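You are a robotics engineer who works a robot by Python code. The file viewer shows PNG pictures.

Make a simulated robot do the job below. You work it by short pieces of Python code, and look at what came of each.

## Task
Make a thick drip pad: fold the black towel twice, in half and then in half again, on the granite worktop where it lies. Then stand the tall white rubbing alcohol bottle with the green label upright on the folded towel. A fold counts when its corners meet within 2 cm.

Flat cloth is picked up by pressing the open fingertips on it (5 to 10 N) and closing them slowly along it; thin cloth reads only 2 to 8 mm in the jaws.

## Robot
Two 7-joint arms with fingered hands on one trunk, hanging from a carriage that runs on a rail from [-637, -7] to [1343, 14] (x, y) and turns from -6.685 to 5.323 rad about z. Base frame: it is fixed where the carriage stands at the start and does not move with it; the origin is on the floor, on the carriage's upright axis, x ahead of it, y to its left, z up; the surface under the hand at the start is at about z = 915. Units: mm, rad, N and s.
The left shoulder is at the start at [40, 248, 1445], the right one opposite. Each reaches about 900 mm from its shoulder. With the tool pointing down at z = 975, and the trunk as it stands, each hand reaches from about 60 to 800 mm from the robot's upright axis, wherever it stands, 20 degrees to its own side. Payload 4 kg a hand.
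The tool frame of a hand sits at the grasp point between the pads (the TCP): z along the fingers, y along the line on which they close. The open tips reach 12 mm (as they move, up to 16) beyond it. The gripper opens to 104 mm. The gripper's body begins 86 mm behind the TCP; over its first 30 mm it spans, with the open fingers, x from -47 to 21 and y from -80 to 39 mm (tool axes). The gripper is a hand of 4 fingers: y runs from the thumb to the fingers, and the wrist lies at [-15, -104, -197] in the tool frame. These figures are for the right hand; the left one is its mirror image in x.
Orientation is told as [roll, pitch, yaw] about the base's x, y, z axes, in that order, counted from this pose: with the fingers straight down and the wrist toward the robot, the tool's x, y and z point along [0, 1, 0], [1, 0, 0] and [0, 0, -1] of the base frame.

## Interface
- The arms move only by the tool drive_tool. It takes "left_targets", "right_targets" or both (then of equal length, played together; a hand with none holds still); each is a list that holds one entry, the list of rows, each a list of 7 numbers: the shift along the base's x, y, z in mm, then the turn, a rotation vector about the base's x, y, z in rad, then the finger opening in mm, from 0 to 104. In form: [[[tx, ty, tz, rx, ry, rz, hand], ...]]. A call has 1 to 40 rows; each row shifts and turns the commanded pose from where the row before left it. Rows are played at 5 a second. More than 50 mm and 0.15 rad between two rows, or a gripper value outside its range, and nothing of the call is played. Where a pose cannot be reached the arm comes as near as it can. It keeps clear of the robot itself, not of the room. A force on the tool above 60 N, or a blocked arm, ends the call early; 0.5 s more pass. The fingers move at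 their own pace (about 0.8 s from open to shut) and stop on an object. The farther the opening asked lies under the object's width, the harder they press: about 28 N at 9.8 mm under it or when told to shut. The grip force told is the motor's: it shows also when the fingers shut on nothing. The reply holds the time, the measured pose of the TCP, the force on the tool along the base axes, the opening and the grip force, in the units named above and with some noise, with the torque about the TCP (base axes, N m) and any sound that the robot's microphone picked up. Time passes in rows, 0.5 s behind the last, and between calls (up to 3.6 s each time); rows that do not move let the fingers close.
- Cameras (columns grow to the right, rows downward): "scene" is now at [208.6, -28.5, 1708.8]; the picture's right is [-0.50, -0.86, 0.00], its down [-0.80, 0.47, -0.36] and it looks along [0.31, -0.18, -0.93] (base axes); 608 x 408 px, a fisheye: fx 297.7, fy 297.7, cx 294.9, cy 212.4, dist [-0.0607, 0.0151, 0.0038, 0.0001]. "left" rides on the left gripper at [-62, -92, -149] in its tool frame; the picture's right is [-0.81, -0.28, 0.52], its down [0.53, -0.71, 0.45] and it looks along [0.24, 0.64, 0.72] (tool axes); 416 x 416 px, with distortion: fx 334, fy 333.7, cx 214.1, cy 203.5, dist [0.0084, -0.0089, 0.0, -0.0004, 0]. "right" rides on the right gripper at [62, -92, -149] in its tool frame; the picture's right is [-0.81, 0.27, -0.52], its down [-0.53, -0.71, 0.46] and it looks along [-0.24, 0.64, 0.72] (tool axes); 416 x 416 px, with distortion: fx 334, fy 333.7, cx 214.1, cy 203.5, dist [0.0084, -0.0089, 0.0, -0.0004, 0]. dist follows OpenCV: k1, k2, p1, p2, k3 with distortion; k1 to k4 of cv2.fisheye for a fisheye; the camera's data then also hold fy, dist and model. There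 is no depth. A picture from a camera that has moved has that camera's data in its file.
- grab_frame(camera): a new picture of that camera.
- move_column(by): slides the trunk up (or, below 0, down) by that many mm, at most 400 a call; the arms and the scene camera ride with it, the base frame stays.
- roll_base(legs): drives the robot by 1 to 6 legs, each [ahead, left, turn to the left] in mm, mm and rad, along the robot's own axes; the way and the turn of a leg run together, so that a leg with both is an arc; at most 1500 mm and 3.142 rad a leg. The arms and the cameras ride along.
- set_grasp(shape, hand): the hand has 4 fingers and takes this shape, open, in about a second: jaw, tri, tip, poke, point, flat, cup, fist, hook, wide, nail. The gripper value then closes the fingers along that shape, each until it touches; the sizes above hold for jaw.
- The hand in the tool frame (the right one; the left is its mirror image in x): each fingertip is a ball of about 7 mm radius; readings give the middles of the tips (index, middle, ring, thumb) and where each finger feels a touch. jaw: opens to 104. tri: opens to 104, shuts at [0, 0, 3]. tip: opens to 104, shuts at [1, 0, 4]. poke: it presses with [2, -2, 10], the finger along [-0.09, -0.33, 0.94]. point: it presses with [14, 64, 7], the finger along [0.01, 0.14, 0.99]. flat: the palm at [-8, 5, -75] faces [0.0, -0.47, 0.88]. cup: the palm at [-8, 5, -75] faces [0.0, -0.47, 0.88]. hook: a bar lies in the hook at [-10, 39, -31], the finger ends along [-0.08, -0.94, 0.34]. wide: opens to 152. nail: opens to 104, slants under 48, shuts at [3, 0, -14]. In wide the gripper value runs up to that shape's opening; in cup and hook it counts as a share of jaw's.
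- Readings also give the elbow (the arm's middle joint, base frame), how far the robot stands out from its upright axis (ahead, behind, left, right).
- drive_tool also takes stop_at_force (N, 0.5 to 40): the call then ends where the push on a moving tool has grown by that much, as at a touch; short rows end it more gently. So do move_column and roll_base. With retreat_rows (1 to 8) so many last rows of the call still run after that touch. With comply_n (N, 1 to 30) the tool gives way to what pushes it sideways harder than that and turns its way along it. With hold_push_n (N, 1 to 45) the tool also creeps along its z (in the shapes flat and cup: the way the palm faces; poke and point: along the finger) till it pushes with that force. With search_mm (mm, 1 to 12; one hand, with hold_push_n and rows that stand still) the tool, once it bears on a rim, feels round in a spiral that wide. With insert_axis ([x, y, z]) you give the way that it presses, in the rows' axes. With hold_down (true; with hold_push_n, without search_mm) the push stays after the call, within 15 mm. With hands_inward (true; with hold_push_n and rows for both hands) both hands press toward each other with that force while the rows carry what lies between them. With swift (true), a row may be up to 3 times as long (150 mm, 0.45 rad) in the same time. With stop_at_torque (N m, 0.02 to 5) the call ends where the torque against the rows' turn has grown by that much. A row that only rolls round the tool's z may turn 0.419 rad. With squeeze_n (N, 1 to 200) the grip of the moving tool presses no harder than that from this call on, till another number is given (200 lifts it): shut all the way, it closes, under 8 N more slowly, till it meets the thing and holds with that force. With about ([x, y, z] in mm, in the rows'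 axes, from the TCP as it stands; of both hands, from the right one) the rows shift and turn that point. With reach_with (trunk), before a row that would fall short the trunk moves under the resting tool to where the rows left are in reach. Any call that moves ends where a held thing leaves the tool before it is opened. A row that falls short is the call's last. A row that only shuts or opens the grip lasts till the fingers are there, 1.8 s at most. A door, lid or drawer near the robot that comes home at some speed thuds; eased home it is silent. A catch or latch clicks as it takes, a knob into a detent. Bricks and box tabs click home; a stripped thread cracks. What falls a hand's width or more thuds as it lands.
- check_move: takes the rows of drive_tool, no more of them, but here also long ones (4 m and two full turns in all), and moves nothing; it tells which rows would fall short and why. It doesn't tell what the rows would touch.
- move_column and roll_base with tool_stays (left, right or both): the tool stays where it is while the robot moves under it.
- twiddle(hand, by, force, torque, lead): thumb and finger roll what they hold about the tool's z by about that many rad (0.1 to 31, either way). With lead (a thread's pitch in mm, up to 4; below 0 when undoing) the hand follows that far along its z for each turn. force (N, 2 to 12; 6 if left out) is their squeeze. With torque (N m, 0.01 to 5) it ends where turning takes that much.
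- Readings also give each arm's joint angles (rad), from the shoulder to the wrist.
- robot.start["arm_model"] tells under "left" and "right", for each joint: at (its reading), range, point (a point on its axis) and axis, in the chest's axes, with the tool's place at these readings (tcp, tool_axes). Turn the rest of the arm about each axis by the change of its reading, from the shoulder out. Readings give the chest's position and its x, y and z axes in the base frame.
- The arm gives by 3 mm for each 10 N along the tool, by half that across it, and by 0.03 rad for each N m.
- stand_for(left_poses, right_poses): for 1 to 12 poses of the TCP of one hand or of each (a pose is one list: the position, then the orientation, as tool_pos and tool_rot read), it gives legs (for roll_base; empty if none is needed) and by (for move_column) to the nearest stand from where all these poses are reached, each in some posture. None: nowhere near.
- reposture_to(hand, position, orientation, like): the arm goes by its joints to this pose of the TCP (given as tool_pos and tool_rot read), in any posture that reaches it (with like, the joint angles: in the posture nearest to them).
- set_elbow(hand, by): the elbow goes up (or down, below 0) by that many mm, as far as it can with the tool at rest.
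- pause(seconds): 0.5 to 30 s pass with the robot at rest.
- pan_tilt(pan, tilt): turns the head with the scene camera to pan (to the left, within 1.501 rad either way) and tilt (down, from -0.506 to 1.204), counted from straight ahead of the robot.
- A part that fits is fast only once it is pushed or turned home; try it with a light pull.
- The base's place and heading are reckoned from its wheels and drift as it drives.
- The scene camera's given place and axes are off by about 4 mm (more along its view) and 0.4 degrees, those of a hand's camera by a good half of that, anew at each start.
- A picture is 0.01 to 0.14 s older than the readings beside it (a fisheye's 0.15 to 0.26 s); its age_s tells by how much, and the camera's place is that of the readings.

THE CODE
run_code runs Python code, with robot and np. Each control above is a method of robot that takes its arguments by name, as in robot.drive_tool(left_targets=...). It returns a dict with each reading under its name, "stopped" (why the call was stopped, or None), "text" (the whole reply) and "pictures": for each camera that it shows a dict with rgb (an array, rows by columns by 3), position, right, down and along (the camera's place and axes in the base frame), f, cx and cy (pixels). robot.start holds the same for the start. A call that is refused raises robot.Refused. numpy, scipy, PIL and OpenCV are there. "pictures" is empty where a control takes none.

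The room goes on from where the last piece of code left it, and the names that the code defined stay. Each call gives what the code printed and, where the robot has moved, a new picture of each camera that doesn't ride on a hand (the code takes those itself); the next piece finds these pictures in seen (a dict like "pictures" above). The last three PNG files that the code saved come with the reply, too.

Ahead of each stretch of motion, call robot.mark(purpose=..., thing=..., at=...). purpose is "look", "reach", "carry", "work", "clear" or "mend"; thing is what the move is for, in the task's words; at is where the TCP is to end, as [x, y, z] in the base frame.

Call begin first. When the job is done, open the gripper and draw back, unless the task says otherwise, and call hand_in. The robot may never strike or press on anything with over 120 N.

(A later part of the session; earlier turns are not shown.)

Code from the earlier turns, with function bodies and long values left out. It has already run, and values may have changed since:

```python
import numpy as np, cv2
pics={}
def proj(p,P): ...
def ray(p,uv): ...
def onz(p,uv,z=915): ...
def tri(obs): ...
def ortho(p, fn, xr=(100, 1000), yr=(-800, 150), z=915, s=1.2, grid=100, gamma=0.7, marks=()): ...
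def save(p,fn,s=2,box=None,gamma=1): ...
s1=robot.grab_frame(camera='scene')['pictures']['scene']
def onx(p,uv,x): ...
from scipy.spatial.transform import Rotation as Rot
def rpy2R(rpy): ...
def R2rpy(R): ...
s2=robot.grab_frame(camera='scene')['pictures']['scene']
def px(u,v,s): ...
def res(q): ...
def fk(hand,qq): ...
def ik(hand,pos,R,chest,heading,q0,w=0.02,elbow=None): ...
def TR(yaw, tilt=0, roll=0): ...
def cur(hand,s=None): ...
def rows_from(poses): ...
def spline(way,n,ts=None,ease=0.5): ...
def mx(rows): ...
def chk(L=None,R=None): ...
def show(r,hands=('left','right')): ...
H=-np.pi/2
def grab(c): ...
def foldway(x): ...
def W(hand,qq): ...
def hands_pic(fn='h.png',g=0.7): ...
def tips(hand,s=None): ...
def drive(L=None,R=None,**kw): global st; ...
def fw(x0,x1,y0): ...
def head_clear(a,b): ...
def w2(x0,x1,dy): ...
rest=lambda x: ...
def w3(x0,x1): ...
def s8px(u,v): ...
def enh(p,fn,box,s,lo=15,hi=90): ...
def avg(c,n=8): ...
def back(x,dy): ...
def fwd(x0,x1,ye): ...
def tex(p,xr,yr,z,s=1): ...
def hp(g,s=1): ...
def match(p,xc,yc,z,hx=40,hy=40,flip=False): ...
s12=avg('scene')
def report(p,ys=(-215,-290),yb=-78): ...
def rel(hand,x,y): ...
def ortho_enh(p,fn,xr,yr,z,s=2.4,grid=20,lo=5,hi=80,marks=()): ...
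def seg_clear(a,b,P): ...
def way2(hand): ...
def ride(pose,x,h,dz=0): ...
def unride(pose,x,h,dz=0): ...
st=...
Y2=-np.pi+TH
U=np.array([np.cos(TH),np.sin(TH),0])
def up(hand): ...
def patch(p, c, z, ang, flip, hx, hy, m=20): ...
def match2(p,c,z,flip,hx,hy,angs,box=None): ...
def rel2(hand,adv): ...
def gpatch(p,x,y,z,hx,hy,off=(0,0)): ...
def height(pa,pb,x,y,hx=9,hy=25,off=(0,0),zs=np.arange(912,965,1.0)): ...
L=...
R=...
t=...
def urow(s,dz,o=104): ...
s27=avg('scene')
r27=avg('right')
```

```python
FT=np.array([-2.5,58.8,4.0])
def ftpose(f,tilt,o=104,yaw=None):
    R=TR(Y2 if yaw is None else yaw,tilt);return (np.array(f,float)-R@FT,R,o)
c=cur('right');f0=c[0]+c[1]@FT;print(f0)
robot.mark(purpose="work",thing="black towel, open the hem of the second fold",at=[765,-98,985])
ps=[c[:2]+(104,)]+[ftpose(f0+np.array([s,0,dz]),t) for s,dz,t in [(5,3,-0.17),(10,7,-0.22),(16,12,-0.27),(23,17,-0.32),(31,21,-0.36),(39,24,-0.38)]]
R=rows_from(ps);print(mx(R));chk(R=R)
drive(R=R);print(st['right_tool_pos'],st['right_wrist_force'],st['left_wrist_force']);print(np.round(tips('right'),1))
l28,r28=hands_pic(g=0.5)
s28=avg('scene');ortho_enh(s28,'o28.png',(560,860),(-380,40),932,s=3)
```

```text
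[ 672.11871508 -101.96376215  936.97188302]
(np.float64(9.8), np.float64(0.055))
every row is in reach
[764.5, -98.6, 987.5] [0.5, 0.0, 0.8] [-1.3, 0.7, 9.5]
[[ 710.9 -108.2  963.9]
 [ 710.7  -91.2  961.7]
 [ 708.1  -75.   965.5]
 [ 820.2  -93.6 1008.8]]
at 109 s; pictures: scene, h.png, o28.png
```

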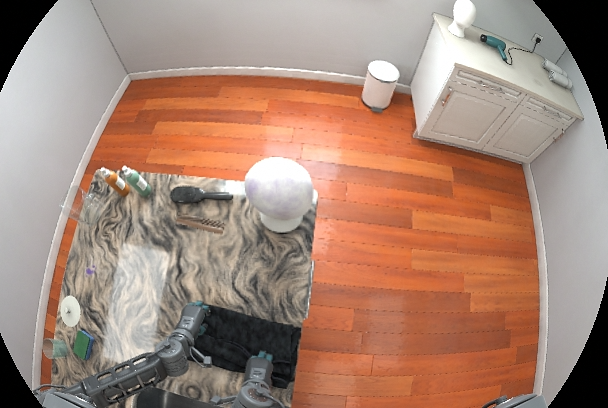

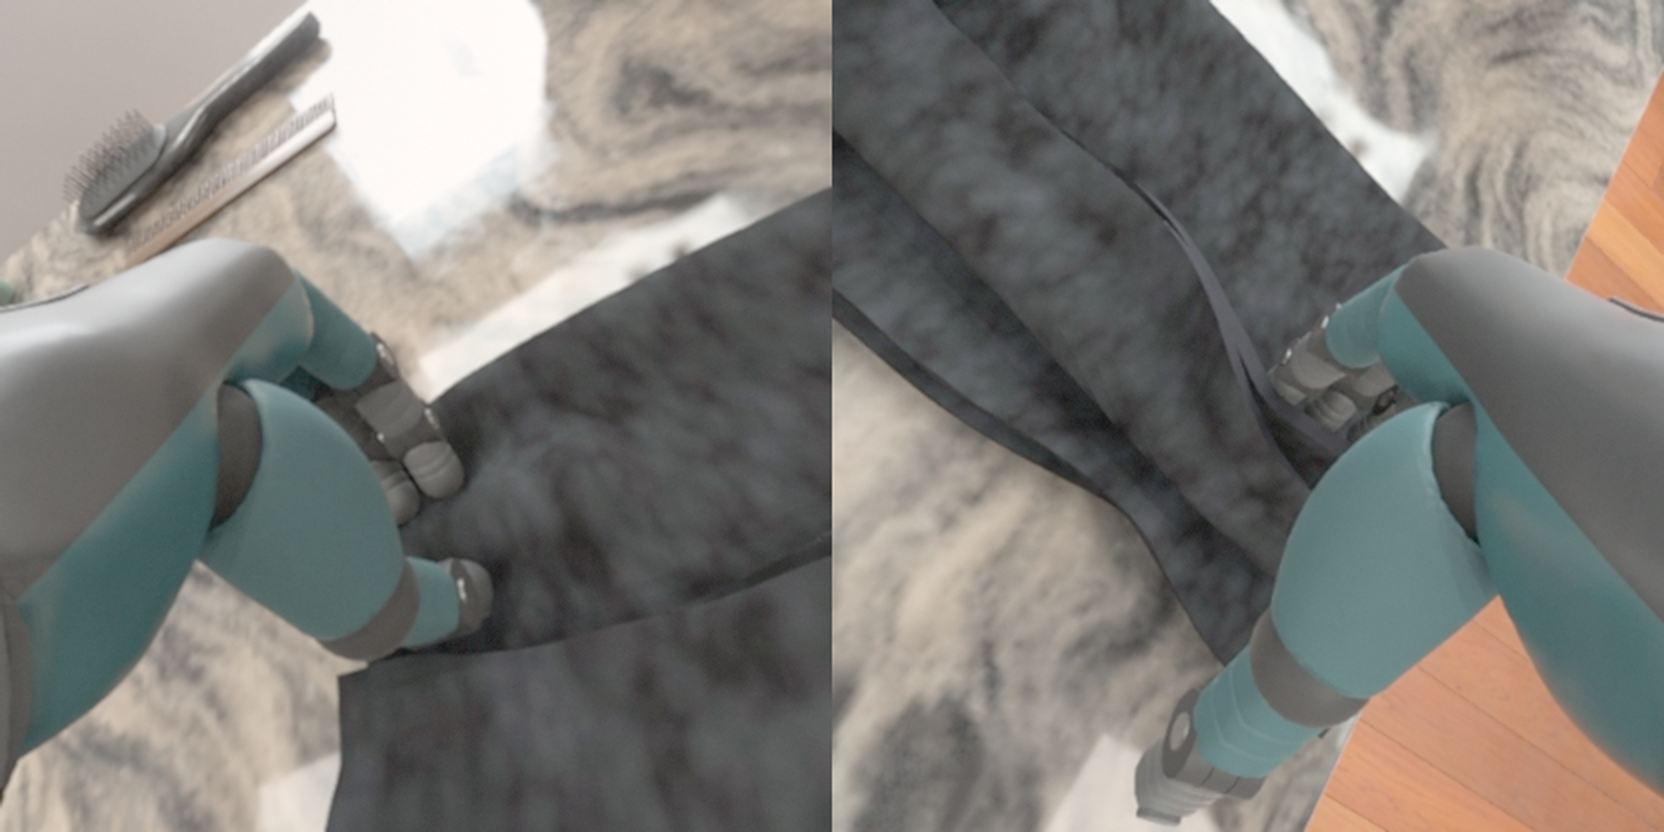

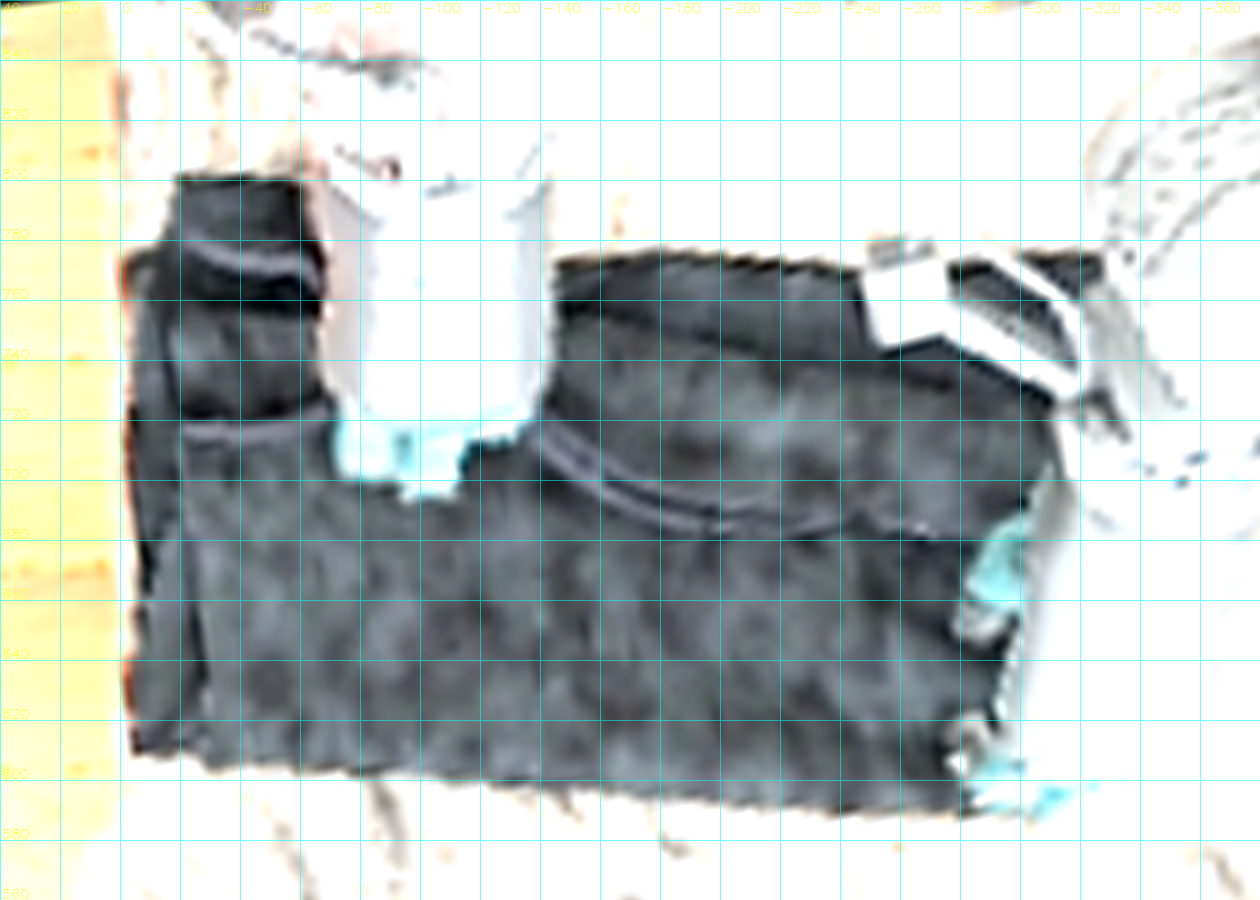

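```python
c=cur('right');f0=c[0]+c[1]@FT
robot.mark(purpose="work",thing="black towel, open the hem of the second fold",at=[838,-112,980])
ps=[c[:2]+(104,)]+[ftpose(f0+np.array([s,dy,dz]),-0.38) for s,dy,dz in [(8,0,2),(17,-1,3),(26,-3,3),(36,-5,2),(46,-8,0),(56,-11,-3),(65,-13,-6),(73,-14,-8)]]
R=rows_from(ps);print(mx(R));chk(R=R)
drive(R=R);print(st['right_tool_pos'],st['right_wrist_force'],st['left_wrist_force']);print(np.round(tips('right'),1))
l29,r29=hands_pic(g=0.5)
s29=avg('scene');ortho_enh(s29,'o29.png',(560,860),(-380,40),932,s=3)
```

```text
(np.float64(10.9), np.float64(0.005))
every row is in reach
[838.1, -112.3, 979.5] [-0.3, 0.0, 0.4] [-1.3, 1.0, 11.0]
[[ 784.3 -121.8  956.2]
 [ 784.2 -104.8  954. ]
 [ 781.6  -88.6  957.8]
 [ 893.9 -107.5 1000.5]]
at 113 s; pictures: scene, h.png, o29.png
```

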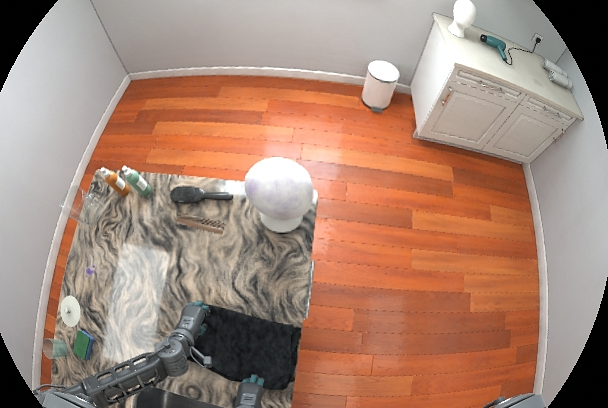

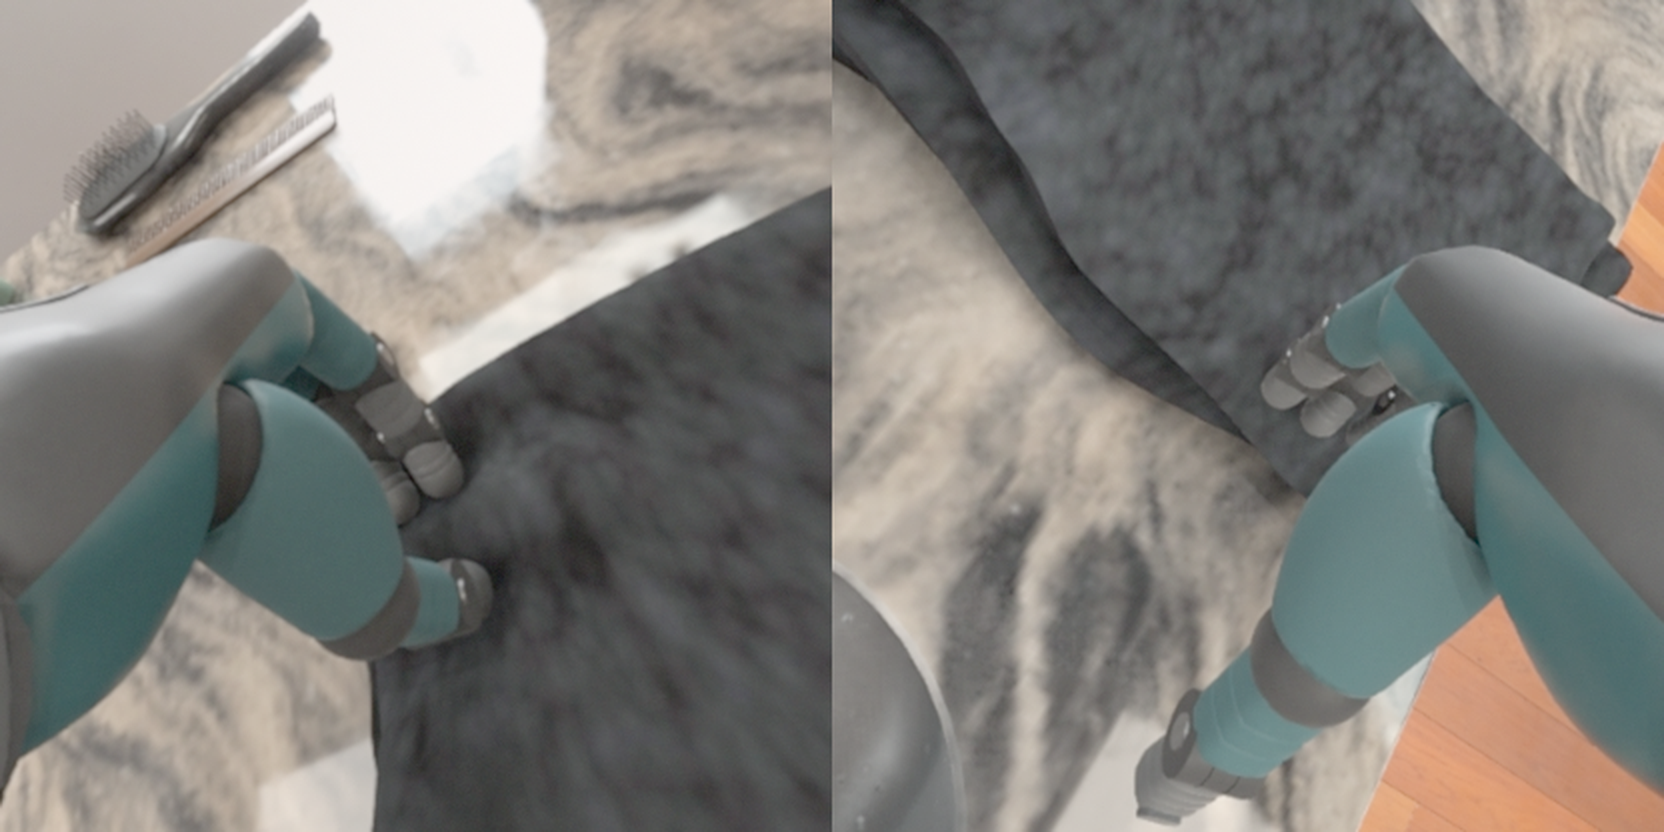

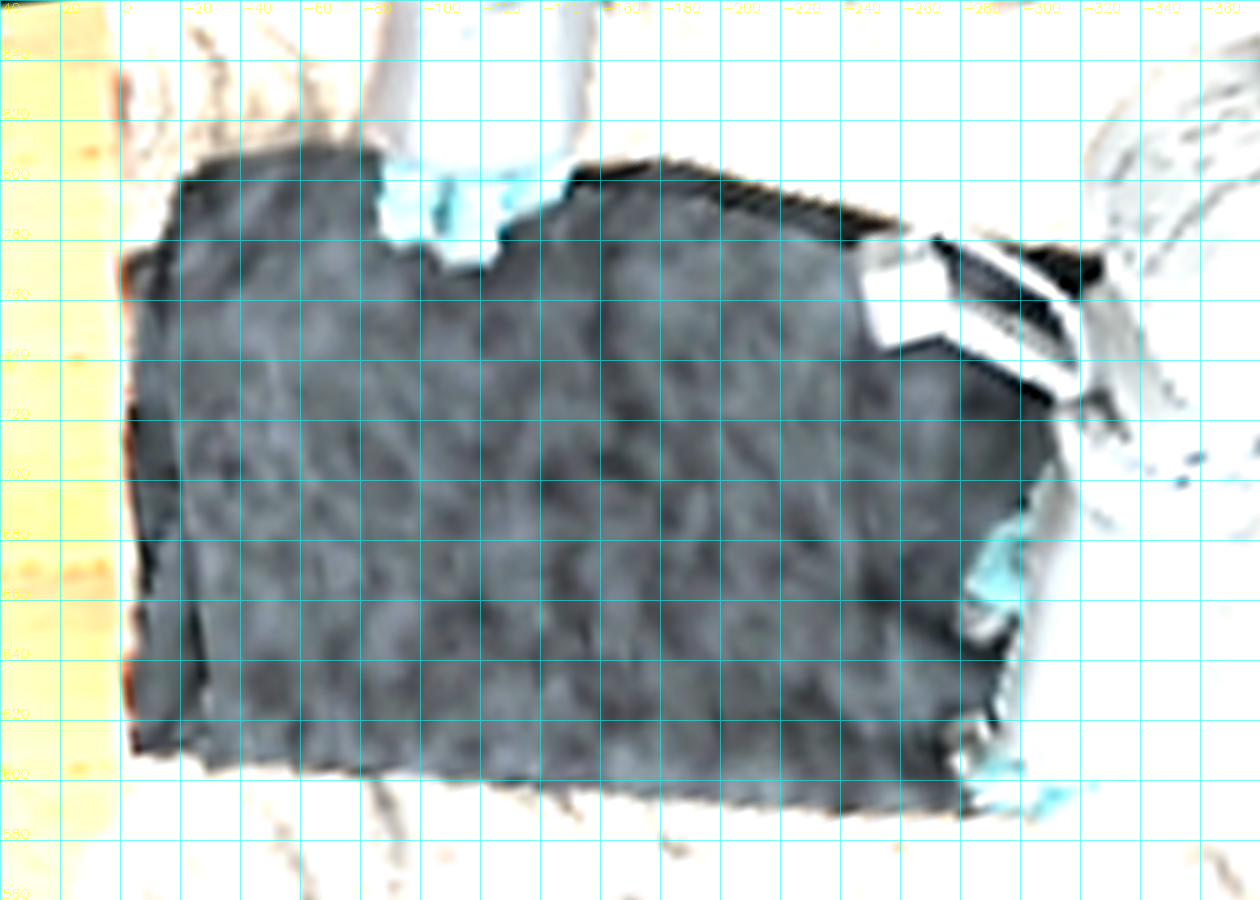

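```python
r0=pics['right']
def c2(u,v): a,b=px(u,v,8);return (280+a,b)
def c1(u,v): a,b=px(u,v,10);return (375+a,35+b)
print('r0 base corners',np.round(onz(r0,[c2(162,268),c2(243,370),c2(285,385)],915)))
print('s1 base corners',np.round(onz(s1,[c1(238,512),c1(325,550),c1(358,540)],915)))
print('label corners',tri([(r0,c2(460,133)),(s1,c1(388,358))]),tri([(r0,c2(243,247)),(s1,c1(293,478))]))
save(s12,'b3.png',14,(10,160,70,215))
save(s2,'b4.png',14,(0,150,60,205))
```

```text
r0 base corners [[1732. -609.  915.]
 [1700. -668.  915.]
 [1722. -693.  915.]]
s1 base corners [[1717. -604.  915.]
 [1683. -649.  915.]
 [1701. -676.  915.]]
label corners (array([1686.09379851, -662.78770681, 1051.61554498]), [array([-1.2,  0.3]), array([ 0.6, -0.4])]) (array([1696.63353526, -625.54591516,  955.71809839]), [array([-0.5,  0.1]), array([ 0.2, -0.2])])
at 113 s; pictures: b3.png, b4.png
```

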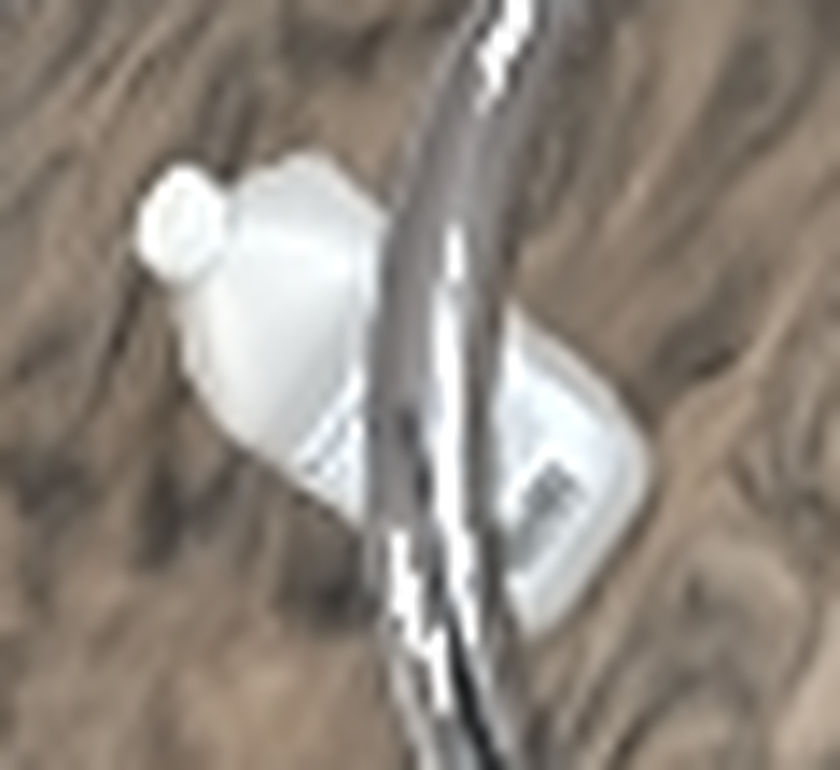

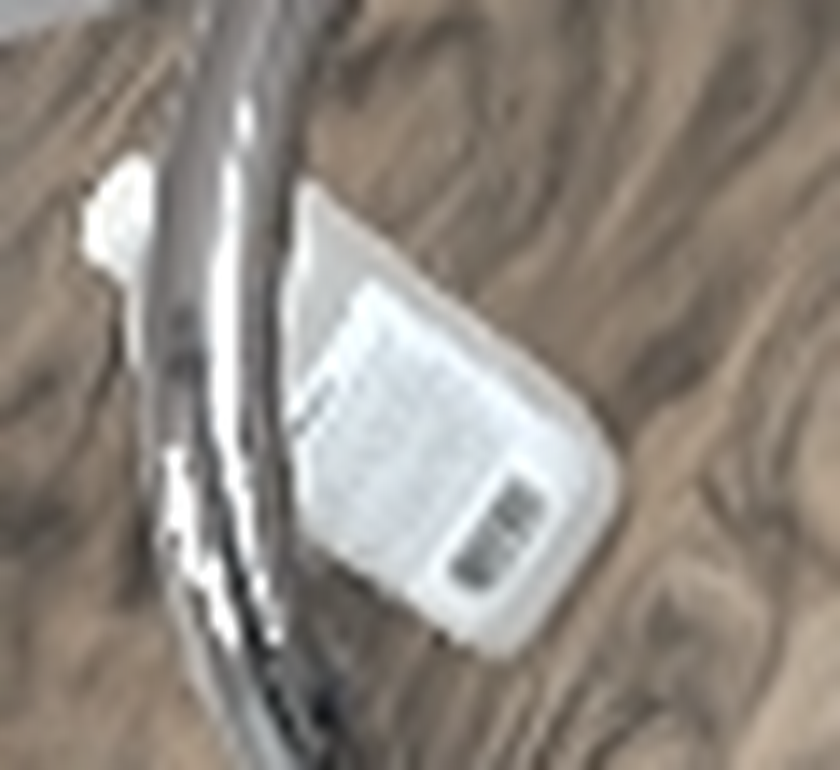

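```python
def SG(phi,p):
    z=np.array([np.cos(phi)*np.cos(p),np.sin(phi)*np.cos(p),-np.sin(p)]);y=np.array([-np.sin(phi),np.cos(phi),0]);return np.stack([np.cross(y,z),y,z],1)
c0=np.array(st['chest position'],float);h0=-2.999
def rel2w(a,l,z,c=None,h=None):
    c=c0 if c is None else c;h=h0 if h is None else h
    return np.array([c[0]+a*np.cos(h)-l*np.sin(h),c[1]+a*np.sin(h)+l*np.cos(h),z])
def ride(pose,x,h,dz=0):
    Rz=Rot.from_euler('z',h-h0).as_matrix();c1=np.array([x,6+(x-606)*0.0106,c0[2]+dz])
    return (Rz@(pose[0]-c0)+c1,Rz@pose[1],pose[2]),c1
d2r=np.radians
for (a,l,z,pp) in [(230,130,1100,30),(260,60,1100,35),(260,100,1060,40)]:
    c=cur('left')
    tp=(rel2w(a,l,z),SG(h0-d2r(30),d2r(pp)),104)
    ps=spline([c,(c[0]+[0,0,50],c[1],40),tp],16,ts=[0,1,5])
    qq=np.array(st['left_joint angles'])
    for q in ps[2::2]:
        qq,e,er,el,wr=ik('left',q[0],q[1],c0,h0,qq)
    print((a,l,z),'q',np.round(qq,2),round(e,1),'elbow',np.round(el),'radius',round(np.hypot(*(el-c0)[:2])),mx(rows_from(ps)))
    p,c1=ride(tp,1343,H)
    g=(np.array([1732,-650,1030]),SG(d2r(-120),d2r(30)),104);pre=(g[0]-g[1][:,2]*130,g[1],104)
    ps2=spline([p,pre,g],8)
    for q in ps2:
        qq,e,er,el,wr=ik('left',q[0],q[1],c1,H,qq)
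    print('   grasp q',np.round(qq,2),round(e,1),np.round(el),np.round(wr))
    def unride(pose,x,h,dz=0):
        Rz=Rot.from_euler('z',h-h0).as_matrix();c1=np.array([x,6+(x-606)*0.0106,c0[2]+dz])
        return (Rz.T@(np.array(pose[0])-c1)+c0,Rz.T@pose[1],pose[2])
    cr=cur('right');rp=spline([cr,(cr[0]+[0,10,30],TR(Y2,-0.25),90),(rel2w(0,-150,1020),TR(Y2,0),70)],16,ts=[0,1,5])
    Lr=rows_from(ps+[unride(q,1343,H) for q in ps2[1:]]);Rr=rows_from(rp+[rp[-1]]*8)
    chk(Lr,Rr)
```

```text
(230, 130, 1100) q [-0.91  0.45 -0.65  2.16 -1.61 -0.95  2.97] 0.0 elbow [1043. -333. 1337.] radius 414 (np.float64(18.7), np.float64(0.149))
   grasp q [ 0.26  0.53 -0.44  1.08 -0.78 -0.27  2.76] 0.0 [1743. -126. 1270.] [1731. -443. 1116.]
every row is in reach
(260, 60, 1100) q [-0.77  0.24 -0.77  2.1  -1.5  -1.    2.67] 0.0 elbow [1019. -270. 1296.] radius 349 (np.float64(26.6), np.float64(0.144))
   grasp q [ 0.25  0.51 -0.41  1.08 -0.76 -0.26  2.71] 0.0 [1739. -125. 1267.] [1731. -443. 1116.]
every row is in reach
(260, 100, 1060) q [-0.78  0.29 -0.67  2.07 -1.39 -0.96  2.64] 0.0 elbow [1019. -288. 1299.] radius 364 (np.float64(21.1), np.float64(0.139))
   grasp q [ 0.24  0.49 -0.37  1.08 -0.74 -0.24  2.66] 0.0 [1735. -123. 1264.] [1731. -443. 1116.]
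every row is in reach
at 119 s; pictures: scene
```

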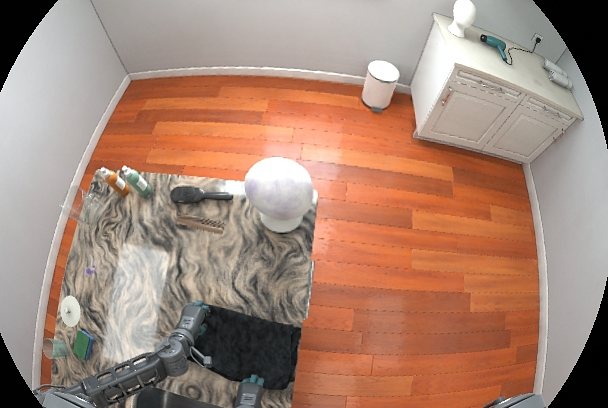

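```python
c=cur('left');tp=(rel2w(240,90,1065),SG(h0-d2r(30),d2r(38)),104)
ps=spline([c,(c[0]+[0,0,45],c[1],34),tp],16,ts=[0,1,4.6],ease=0.3)
cr=cur('right');rp=spline([cr,(cr[0]+[0,14,25],TR(Y2,-0.28),95),((815,120,1015),TR(Y2,0),70)],16,ts=[0,1,4.6],ease=0.3)
L=rows_from(ps);R=rows_from(rp);print(mx(L),mx(R))
t=robot.check_move(left_targets=[L],right_targets=[R])['text'];print(t[:200])
if t.startswith('every') and mx(L)[1]<0.15:
    robot.mark(purpose="clear",thing="black towel",at=[float(v) for v in np.round(tp[0])])
    drive(L,R);show(st)
    l30=avg('left');r30=avg('right');hands_pic(g=0.5)
    s30=avg('scene');ortho_enh(s30,'o30.png',(560,860),(-380,40),930,s=3)
```

```text
(np.float64(21.3), np.float64(0.132)) (np.float64(23.4), np.float64(0.028))
every row is in reach
left fingertips at the last pose, as now bent (base frame): [[575.0, -129.0, 1063.0], [585.0, -134.0, 1050.0], [598.0, -135.0, 1039.0], [592.0, -96.0, 1059.0]]
right fingertips a
t 124.6 stopped None
left_tool_pos: [587.7, -114.9, 1060.9]
left_tool_rot: [-0.91, 0.003, -1.952]
left_wrist_force: [0.2, -0.5, 0.2]
left_moment: [0.04, 0.0, 0.01]
left_opening: 101.7
left_grasp_force: 0.0
left_fingertips: [[-5.5, 57.8, 2.6], [10.9, 59.8, 3.7], [28.2, 59.7, 0.5], [-0.3, -59.2, 2.2]]
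left_joint angles: [-0.855, 0.26, -0.668, 2.049, -1.531, -0.915, 2.747]
left_elbow: [1041.8, -272.8, 1314.3]
right_tool_pos: [814.8, 119.2, 1015.7]
right_tool_rot: [0.004, 0.003, -3.069]
right_wrist_force: [-1.1, 0.1, 0.4]
right_moment: [0.0, 0.01, -0.01]
right_opening: 71.8
right_grasp_force: 0.1
right_fingertips: [[5.7, 41.7, 3.7], [-11.7, 41.8, 3.4], [-27.6, 43.1, -0.3], [-0.2, -43.6, 3.0]]
right_joint angles: [-0.726, 0.744, -1.295, 2.103, -1.218, -1.339, 1.77]
right_elbow: [870.7, 465.2, 1341.8]
left joints allow a turn about the tool's z of: [5.934, -1.396]
right joints allow a turn about the tool's z of: [2.443, -5.236]
trunk travel left (down, up): [-662.0, 101.0]
robot x, y, heading: [809.0, 7.7, -2.995]
chest position: [809.6, 8.8, 1540.3]
at 125 s; pictures: scene, h.png, o30.png
```

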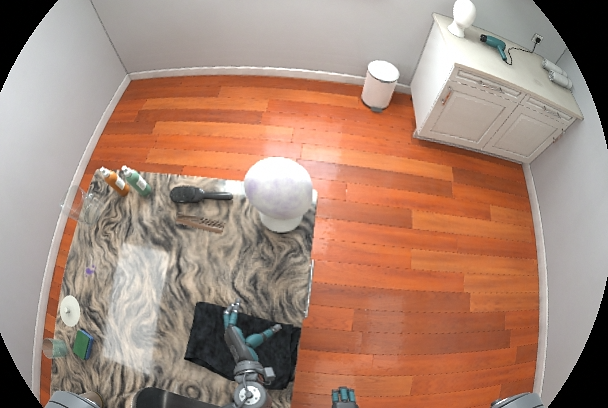

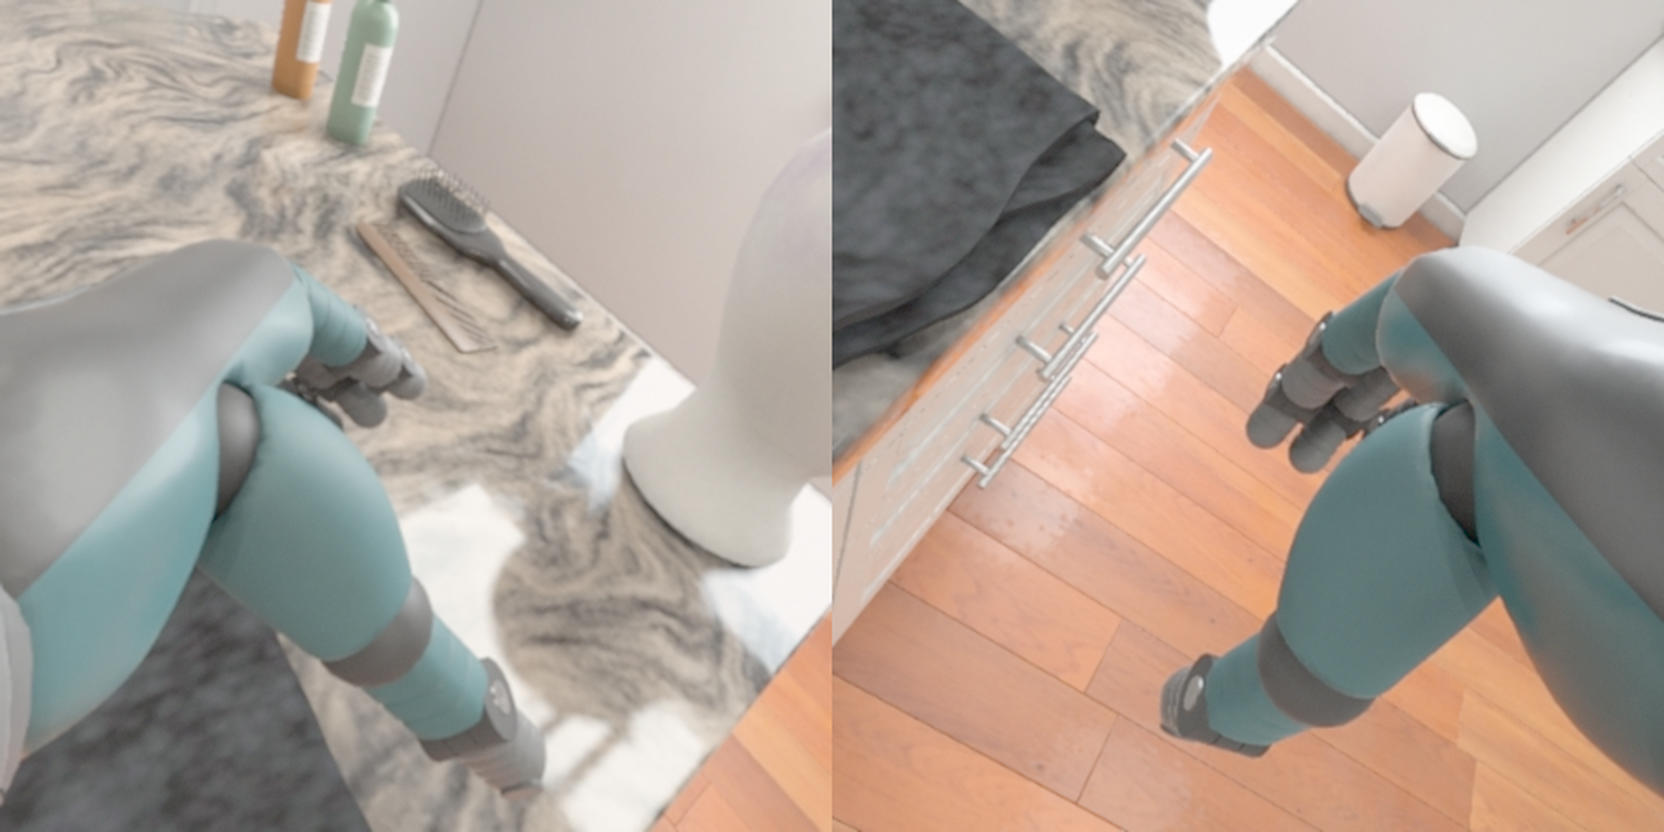

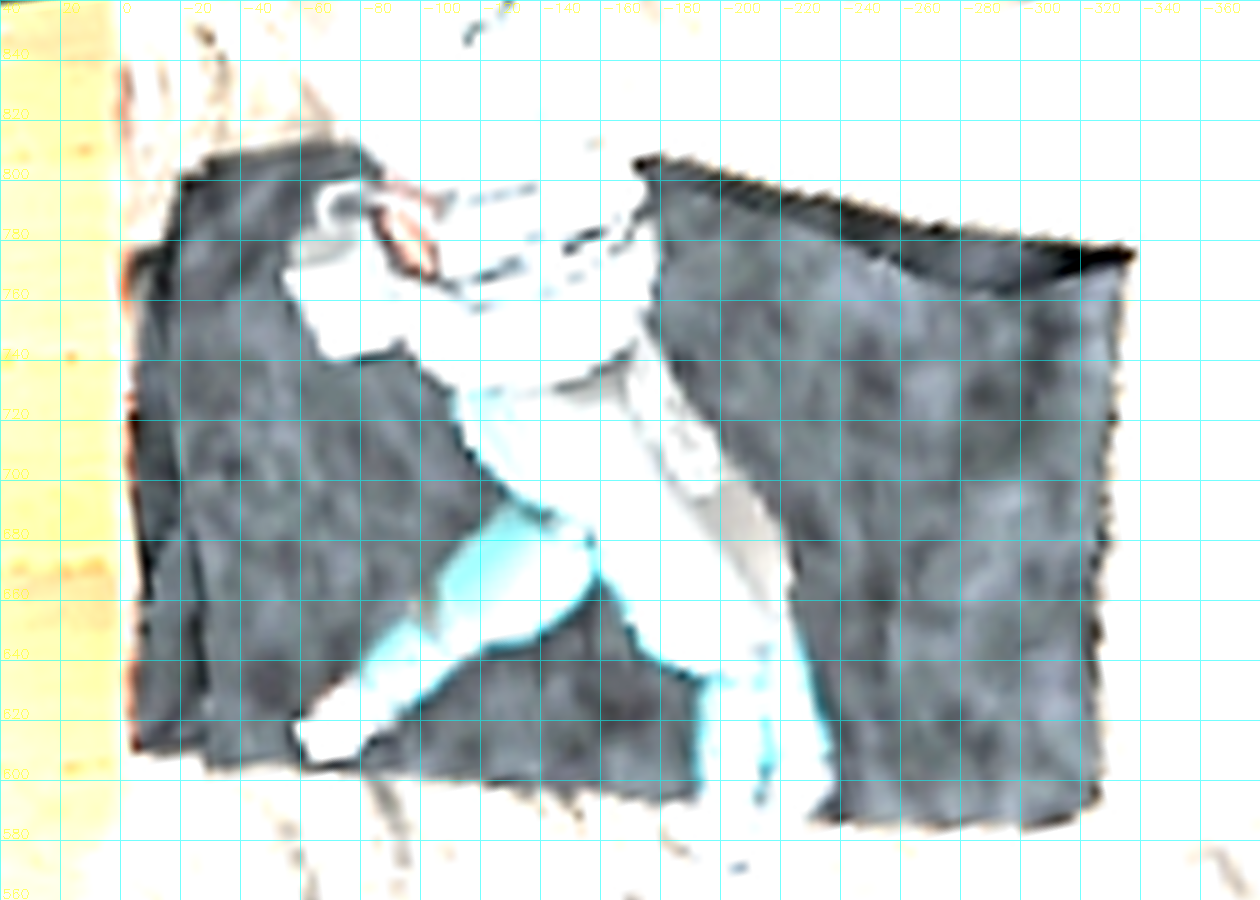

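```python
s30=avg('scene',16)
ortho_enh(s30,'oz.png',(740,840),(-90,10),928,s=9,grid=10,lo=5,hi=70)
enh(r30,'zr.png',(0,30,170,220),6,0,90)
for uv in [px(834-832,352,2),px(834-832,335,2)]: print(onz(r30,[uv],925))
sc,a,mat,f=match2(s30,(735,-42),932,(-1,1),22,14,np.arange(-0.24,0.1,0.02),box=(400,500,-80,-20));print(sc,a,mat,f((398,-16)))
sc,a,mat,f=match2(s29,(760,-55),932,(-1,1),28,22,np.arange(-0.24,0.1,0.02),box=(400,500,-90,-20));print(sc,a,mat,f((398,-16)))
```

```text
[[791.39458157 -20.43287884 925.        ]]
[[785.93673868 -24.93267821 925.        ]]
0.8570846915245056 -0.06000000000000008 [465. -39.] [803.25860832 -23.05897602]
0.9598621129989624 -0.10000000000000006 [439. -51.] [804.28934036 -24.2680243 ]
at 125 s; pictures: oz.png, zr.png
```

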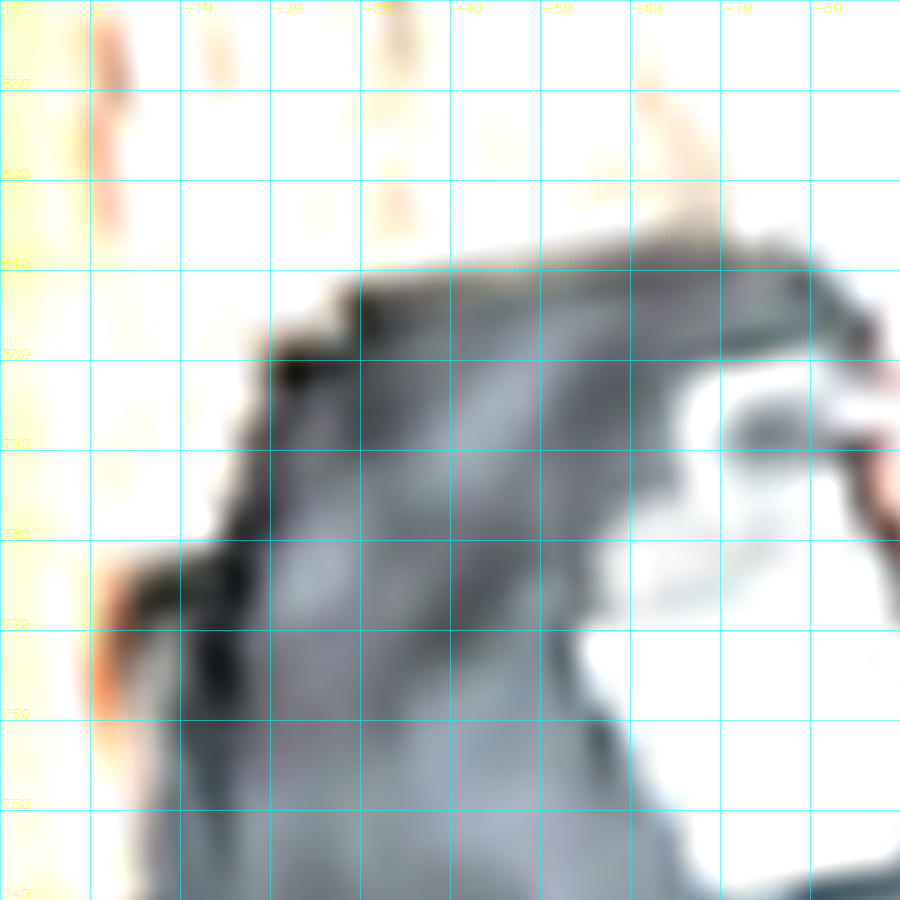

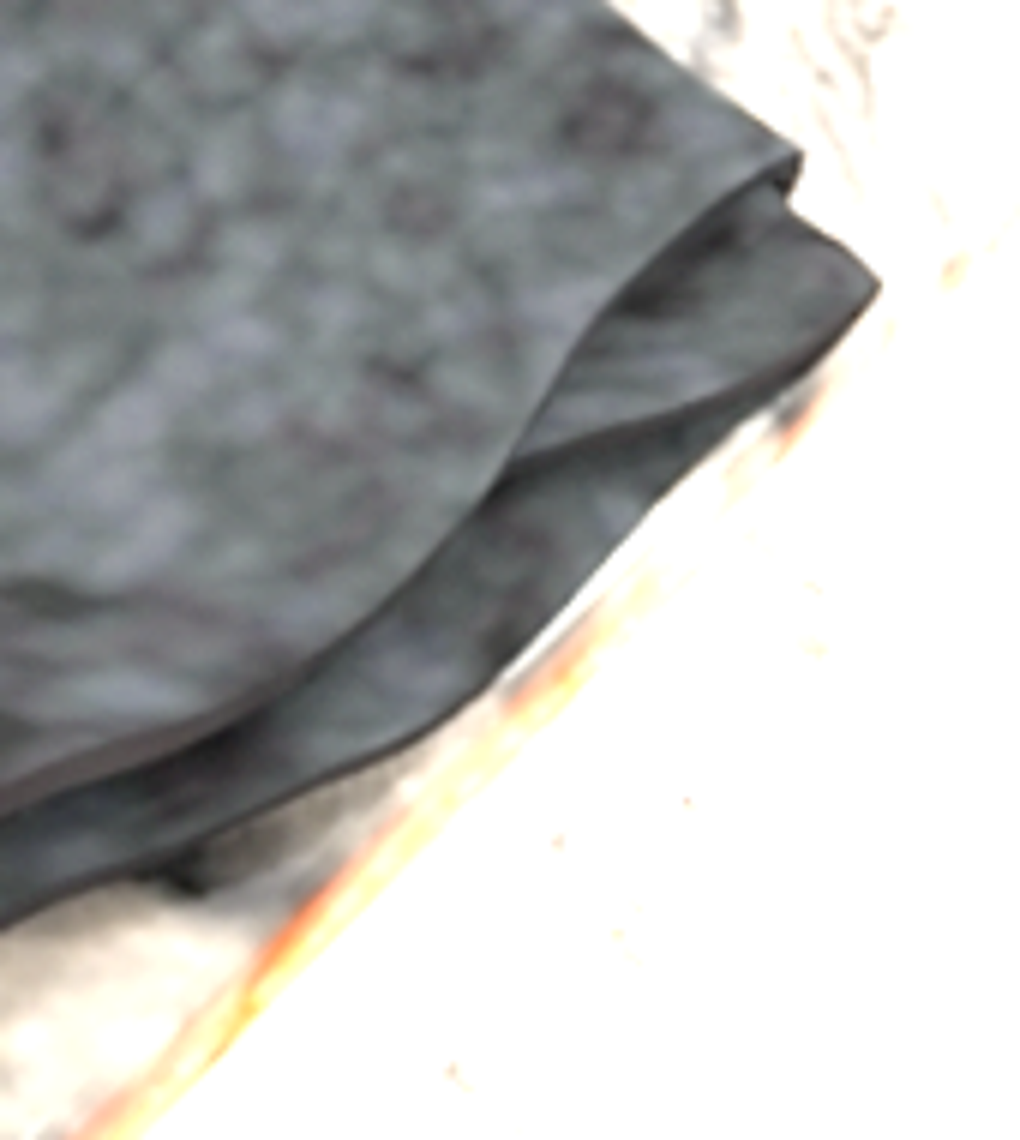

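```python
robot.mark(purpose="reach",thing="rubbing alcohol bottle",at=[900,-232,1061])
st=robot.roll_base(legs=[[0,0,H+2.997]]);show(st)
l31=avg('left');r31=avg('right');hands_pic(g=0.5)
s31=avg('scene',16);ortho_enh(s31,'o31.png',(560,860),(-380,40),930,s=3)
print(proj(r31,[[802,-22,925]]))
```

```text
t 128.3 stopped None
left_tool_pos: [899.2, -228.2, 1060.3]
left_tool_rot: [-0.911, 0.006, -0.526]
left_wrist_force: [0.3, -1.2, -0.6]
left_moment: [0.0, 0.0, 0.0]
left_opening: 101.7
left_grasp_force: 0.1
left_fingertips: [[-5.5, 57.8, 2.6], [10.9, 59.8, 3.7], [28.2, 59.7, 0.5], [-0.3, -59.2, 2.2]]
left_joint angles: [-0.855, 0.262, -0.667, 2.051, -1.529, -0.913, 2.745]
left_elbow: [1122.4, 195.0, 1316.3]
right_tool_pos: [699.6, 29.5, 1014.2]
right_tool_rot: [0.003, 0.002, -1.638]
right_wrist_force: [-0.6, -0.4, 0.3]
right_moment: [0.0, -0.02, 0.04]
right_opening: 71.8
right_grasp_force: 0.0
right_fingertips: [[5.7, 41.7, 3.7], [-11.7, 41.8, 3.4], [-27.6, 43.1, -0.3], [-0.2, -43.6, 3.0]]
right_joint angles: [-0.726, 0.74, -1.295, 2.101, -1.218, -1.34, 1.768]
right_elbow: [362.9, 131.6, 1339.5]
trunk travel left (down, up): [-662.0, 101.0]
robot x, y, heading: [806.5, 12.9, -1.571]
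chest position: [809.5, 9.8, 1540.0]
[[ 53.95401211 189.35357567]]
at 128 s; pictures: scene, h.png, o31.png
```

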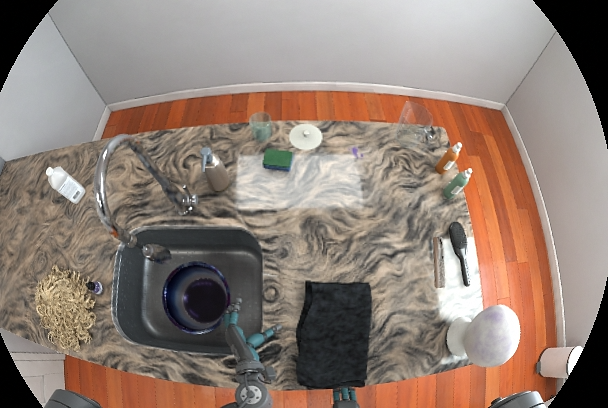

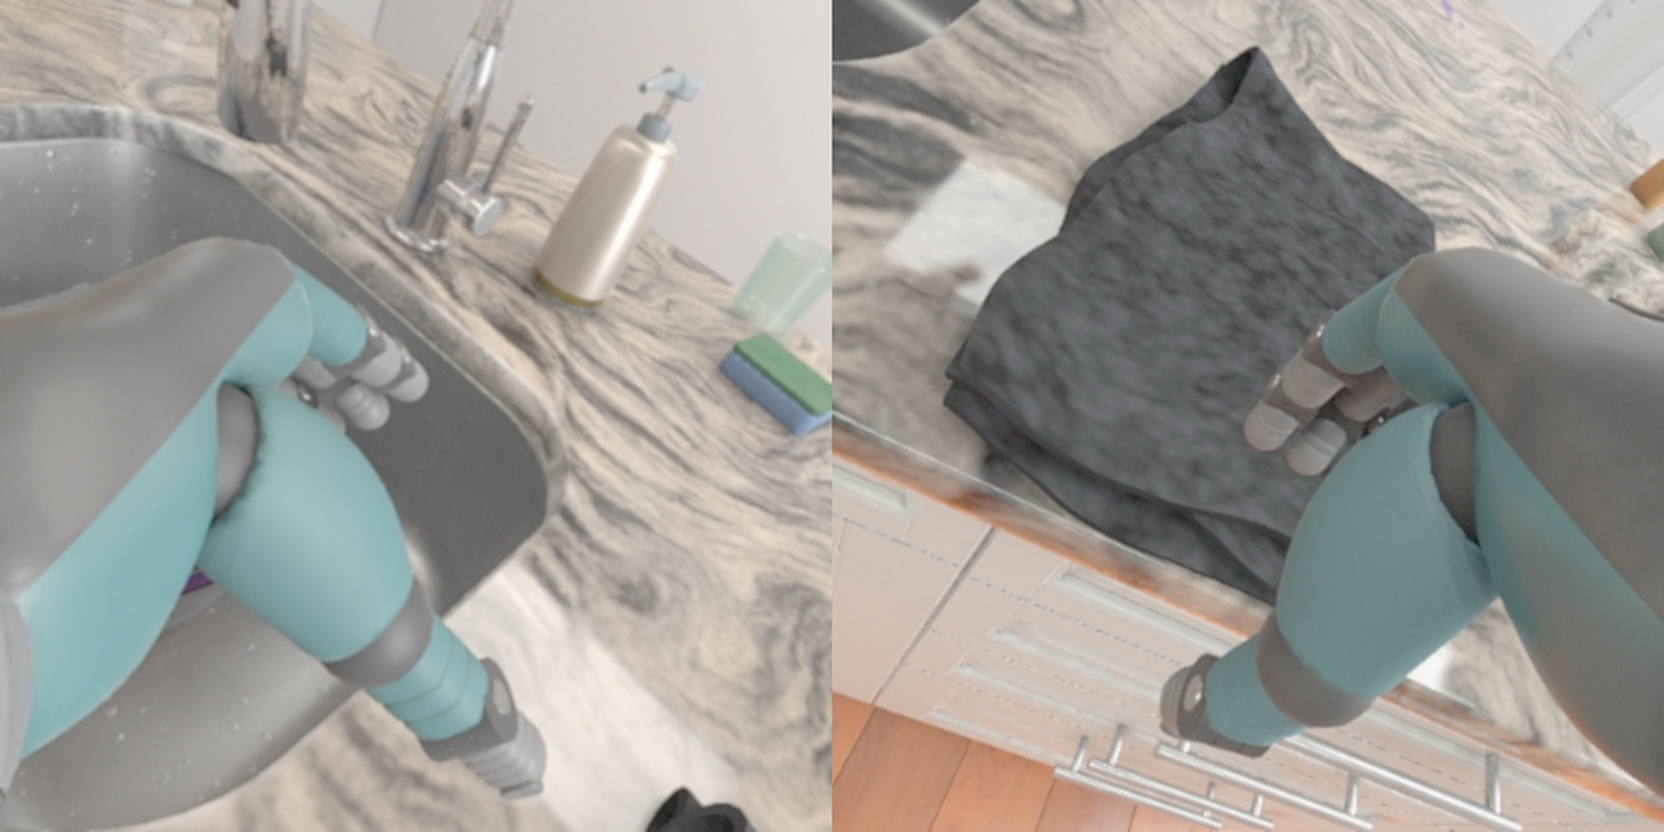

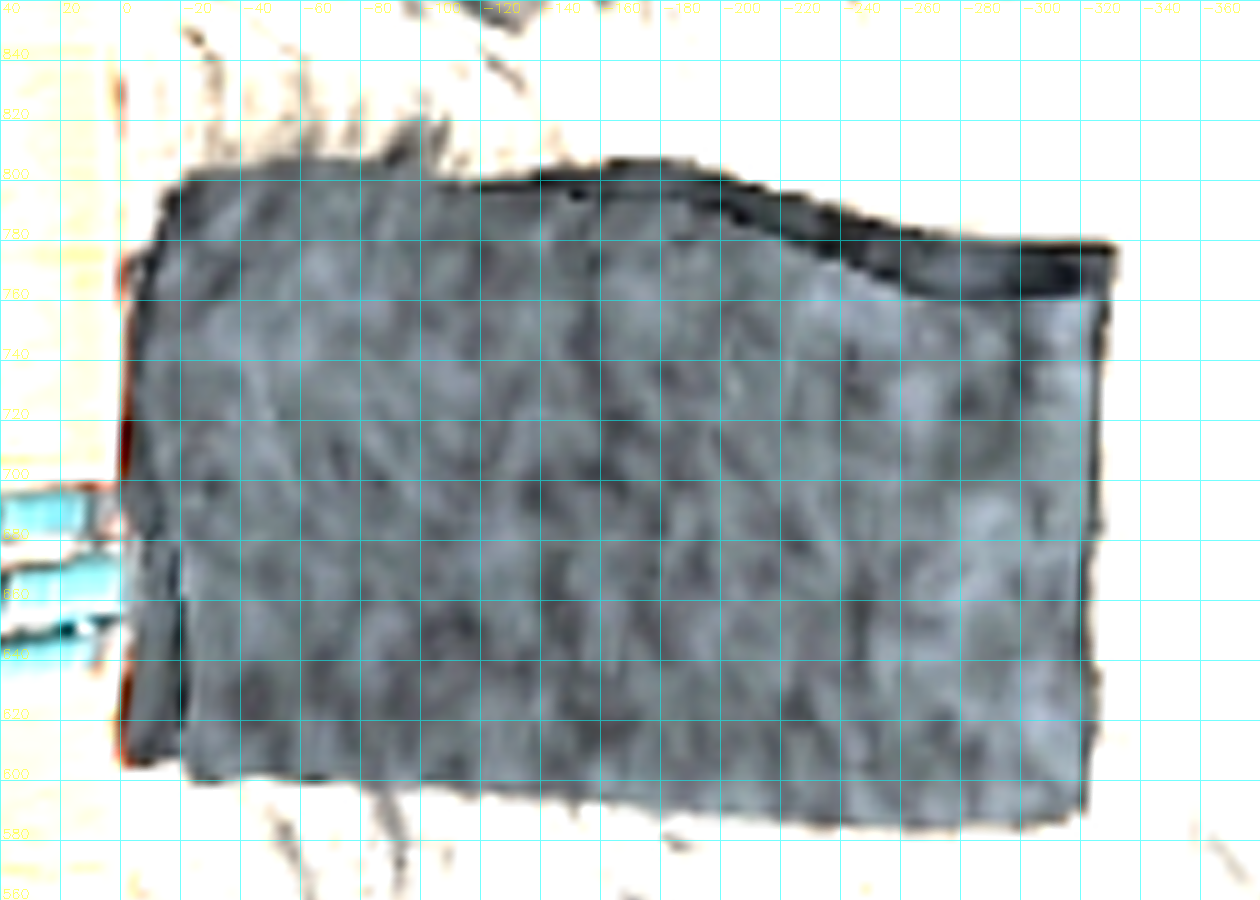

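```python
r31=avg('right',16)
enh(r31,'zr.png',(35,160,135,260),11,0,110)
enh(r31,'zr2.png',(150,5,270,105),10,0,90)
enh(s31,'zs.png',(290,272,330,312),24,5,80)
```

```text
at 128 s; pictures: zr.png, zr2.png, zs.png
```

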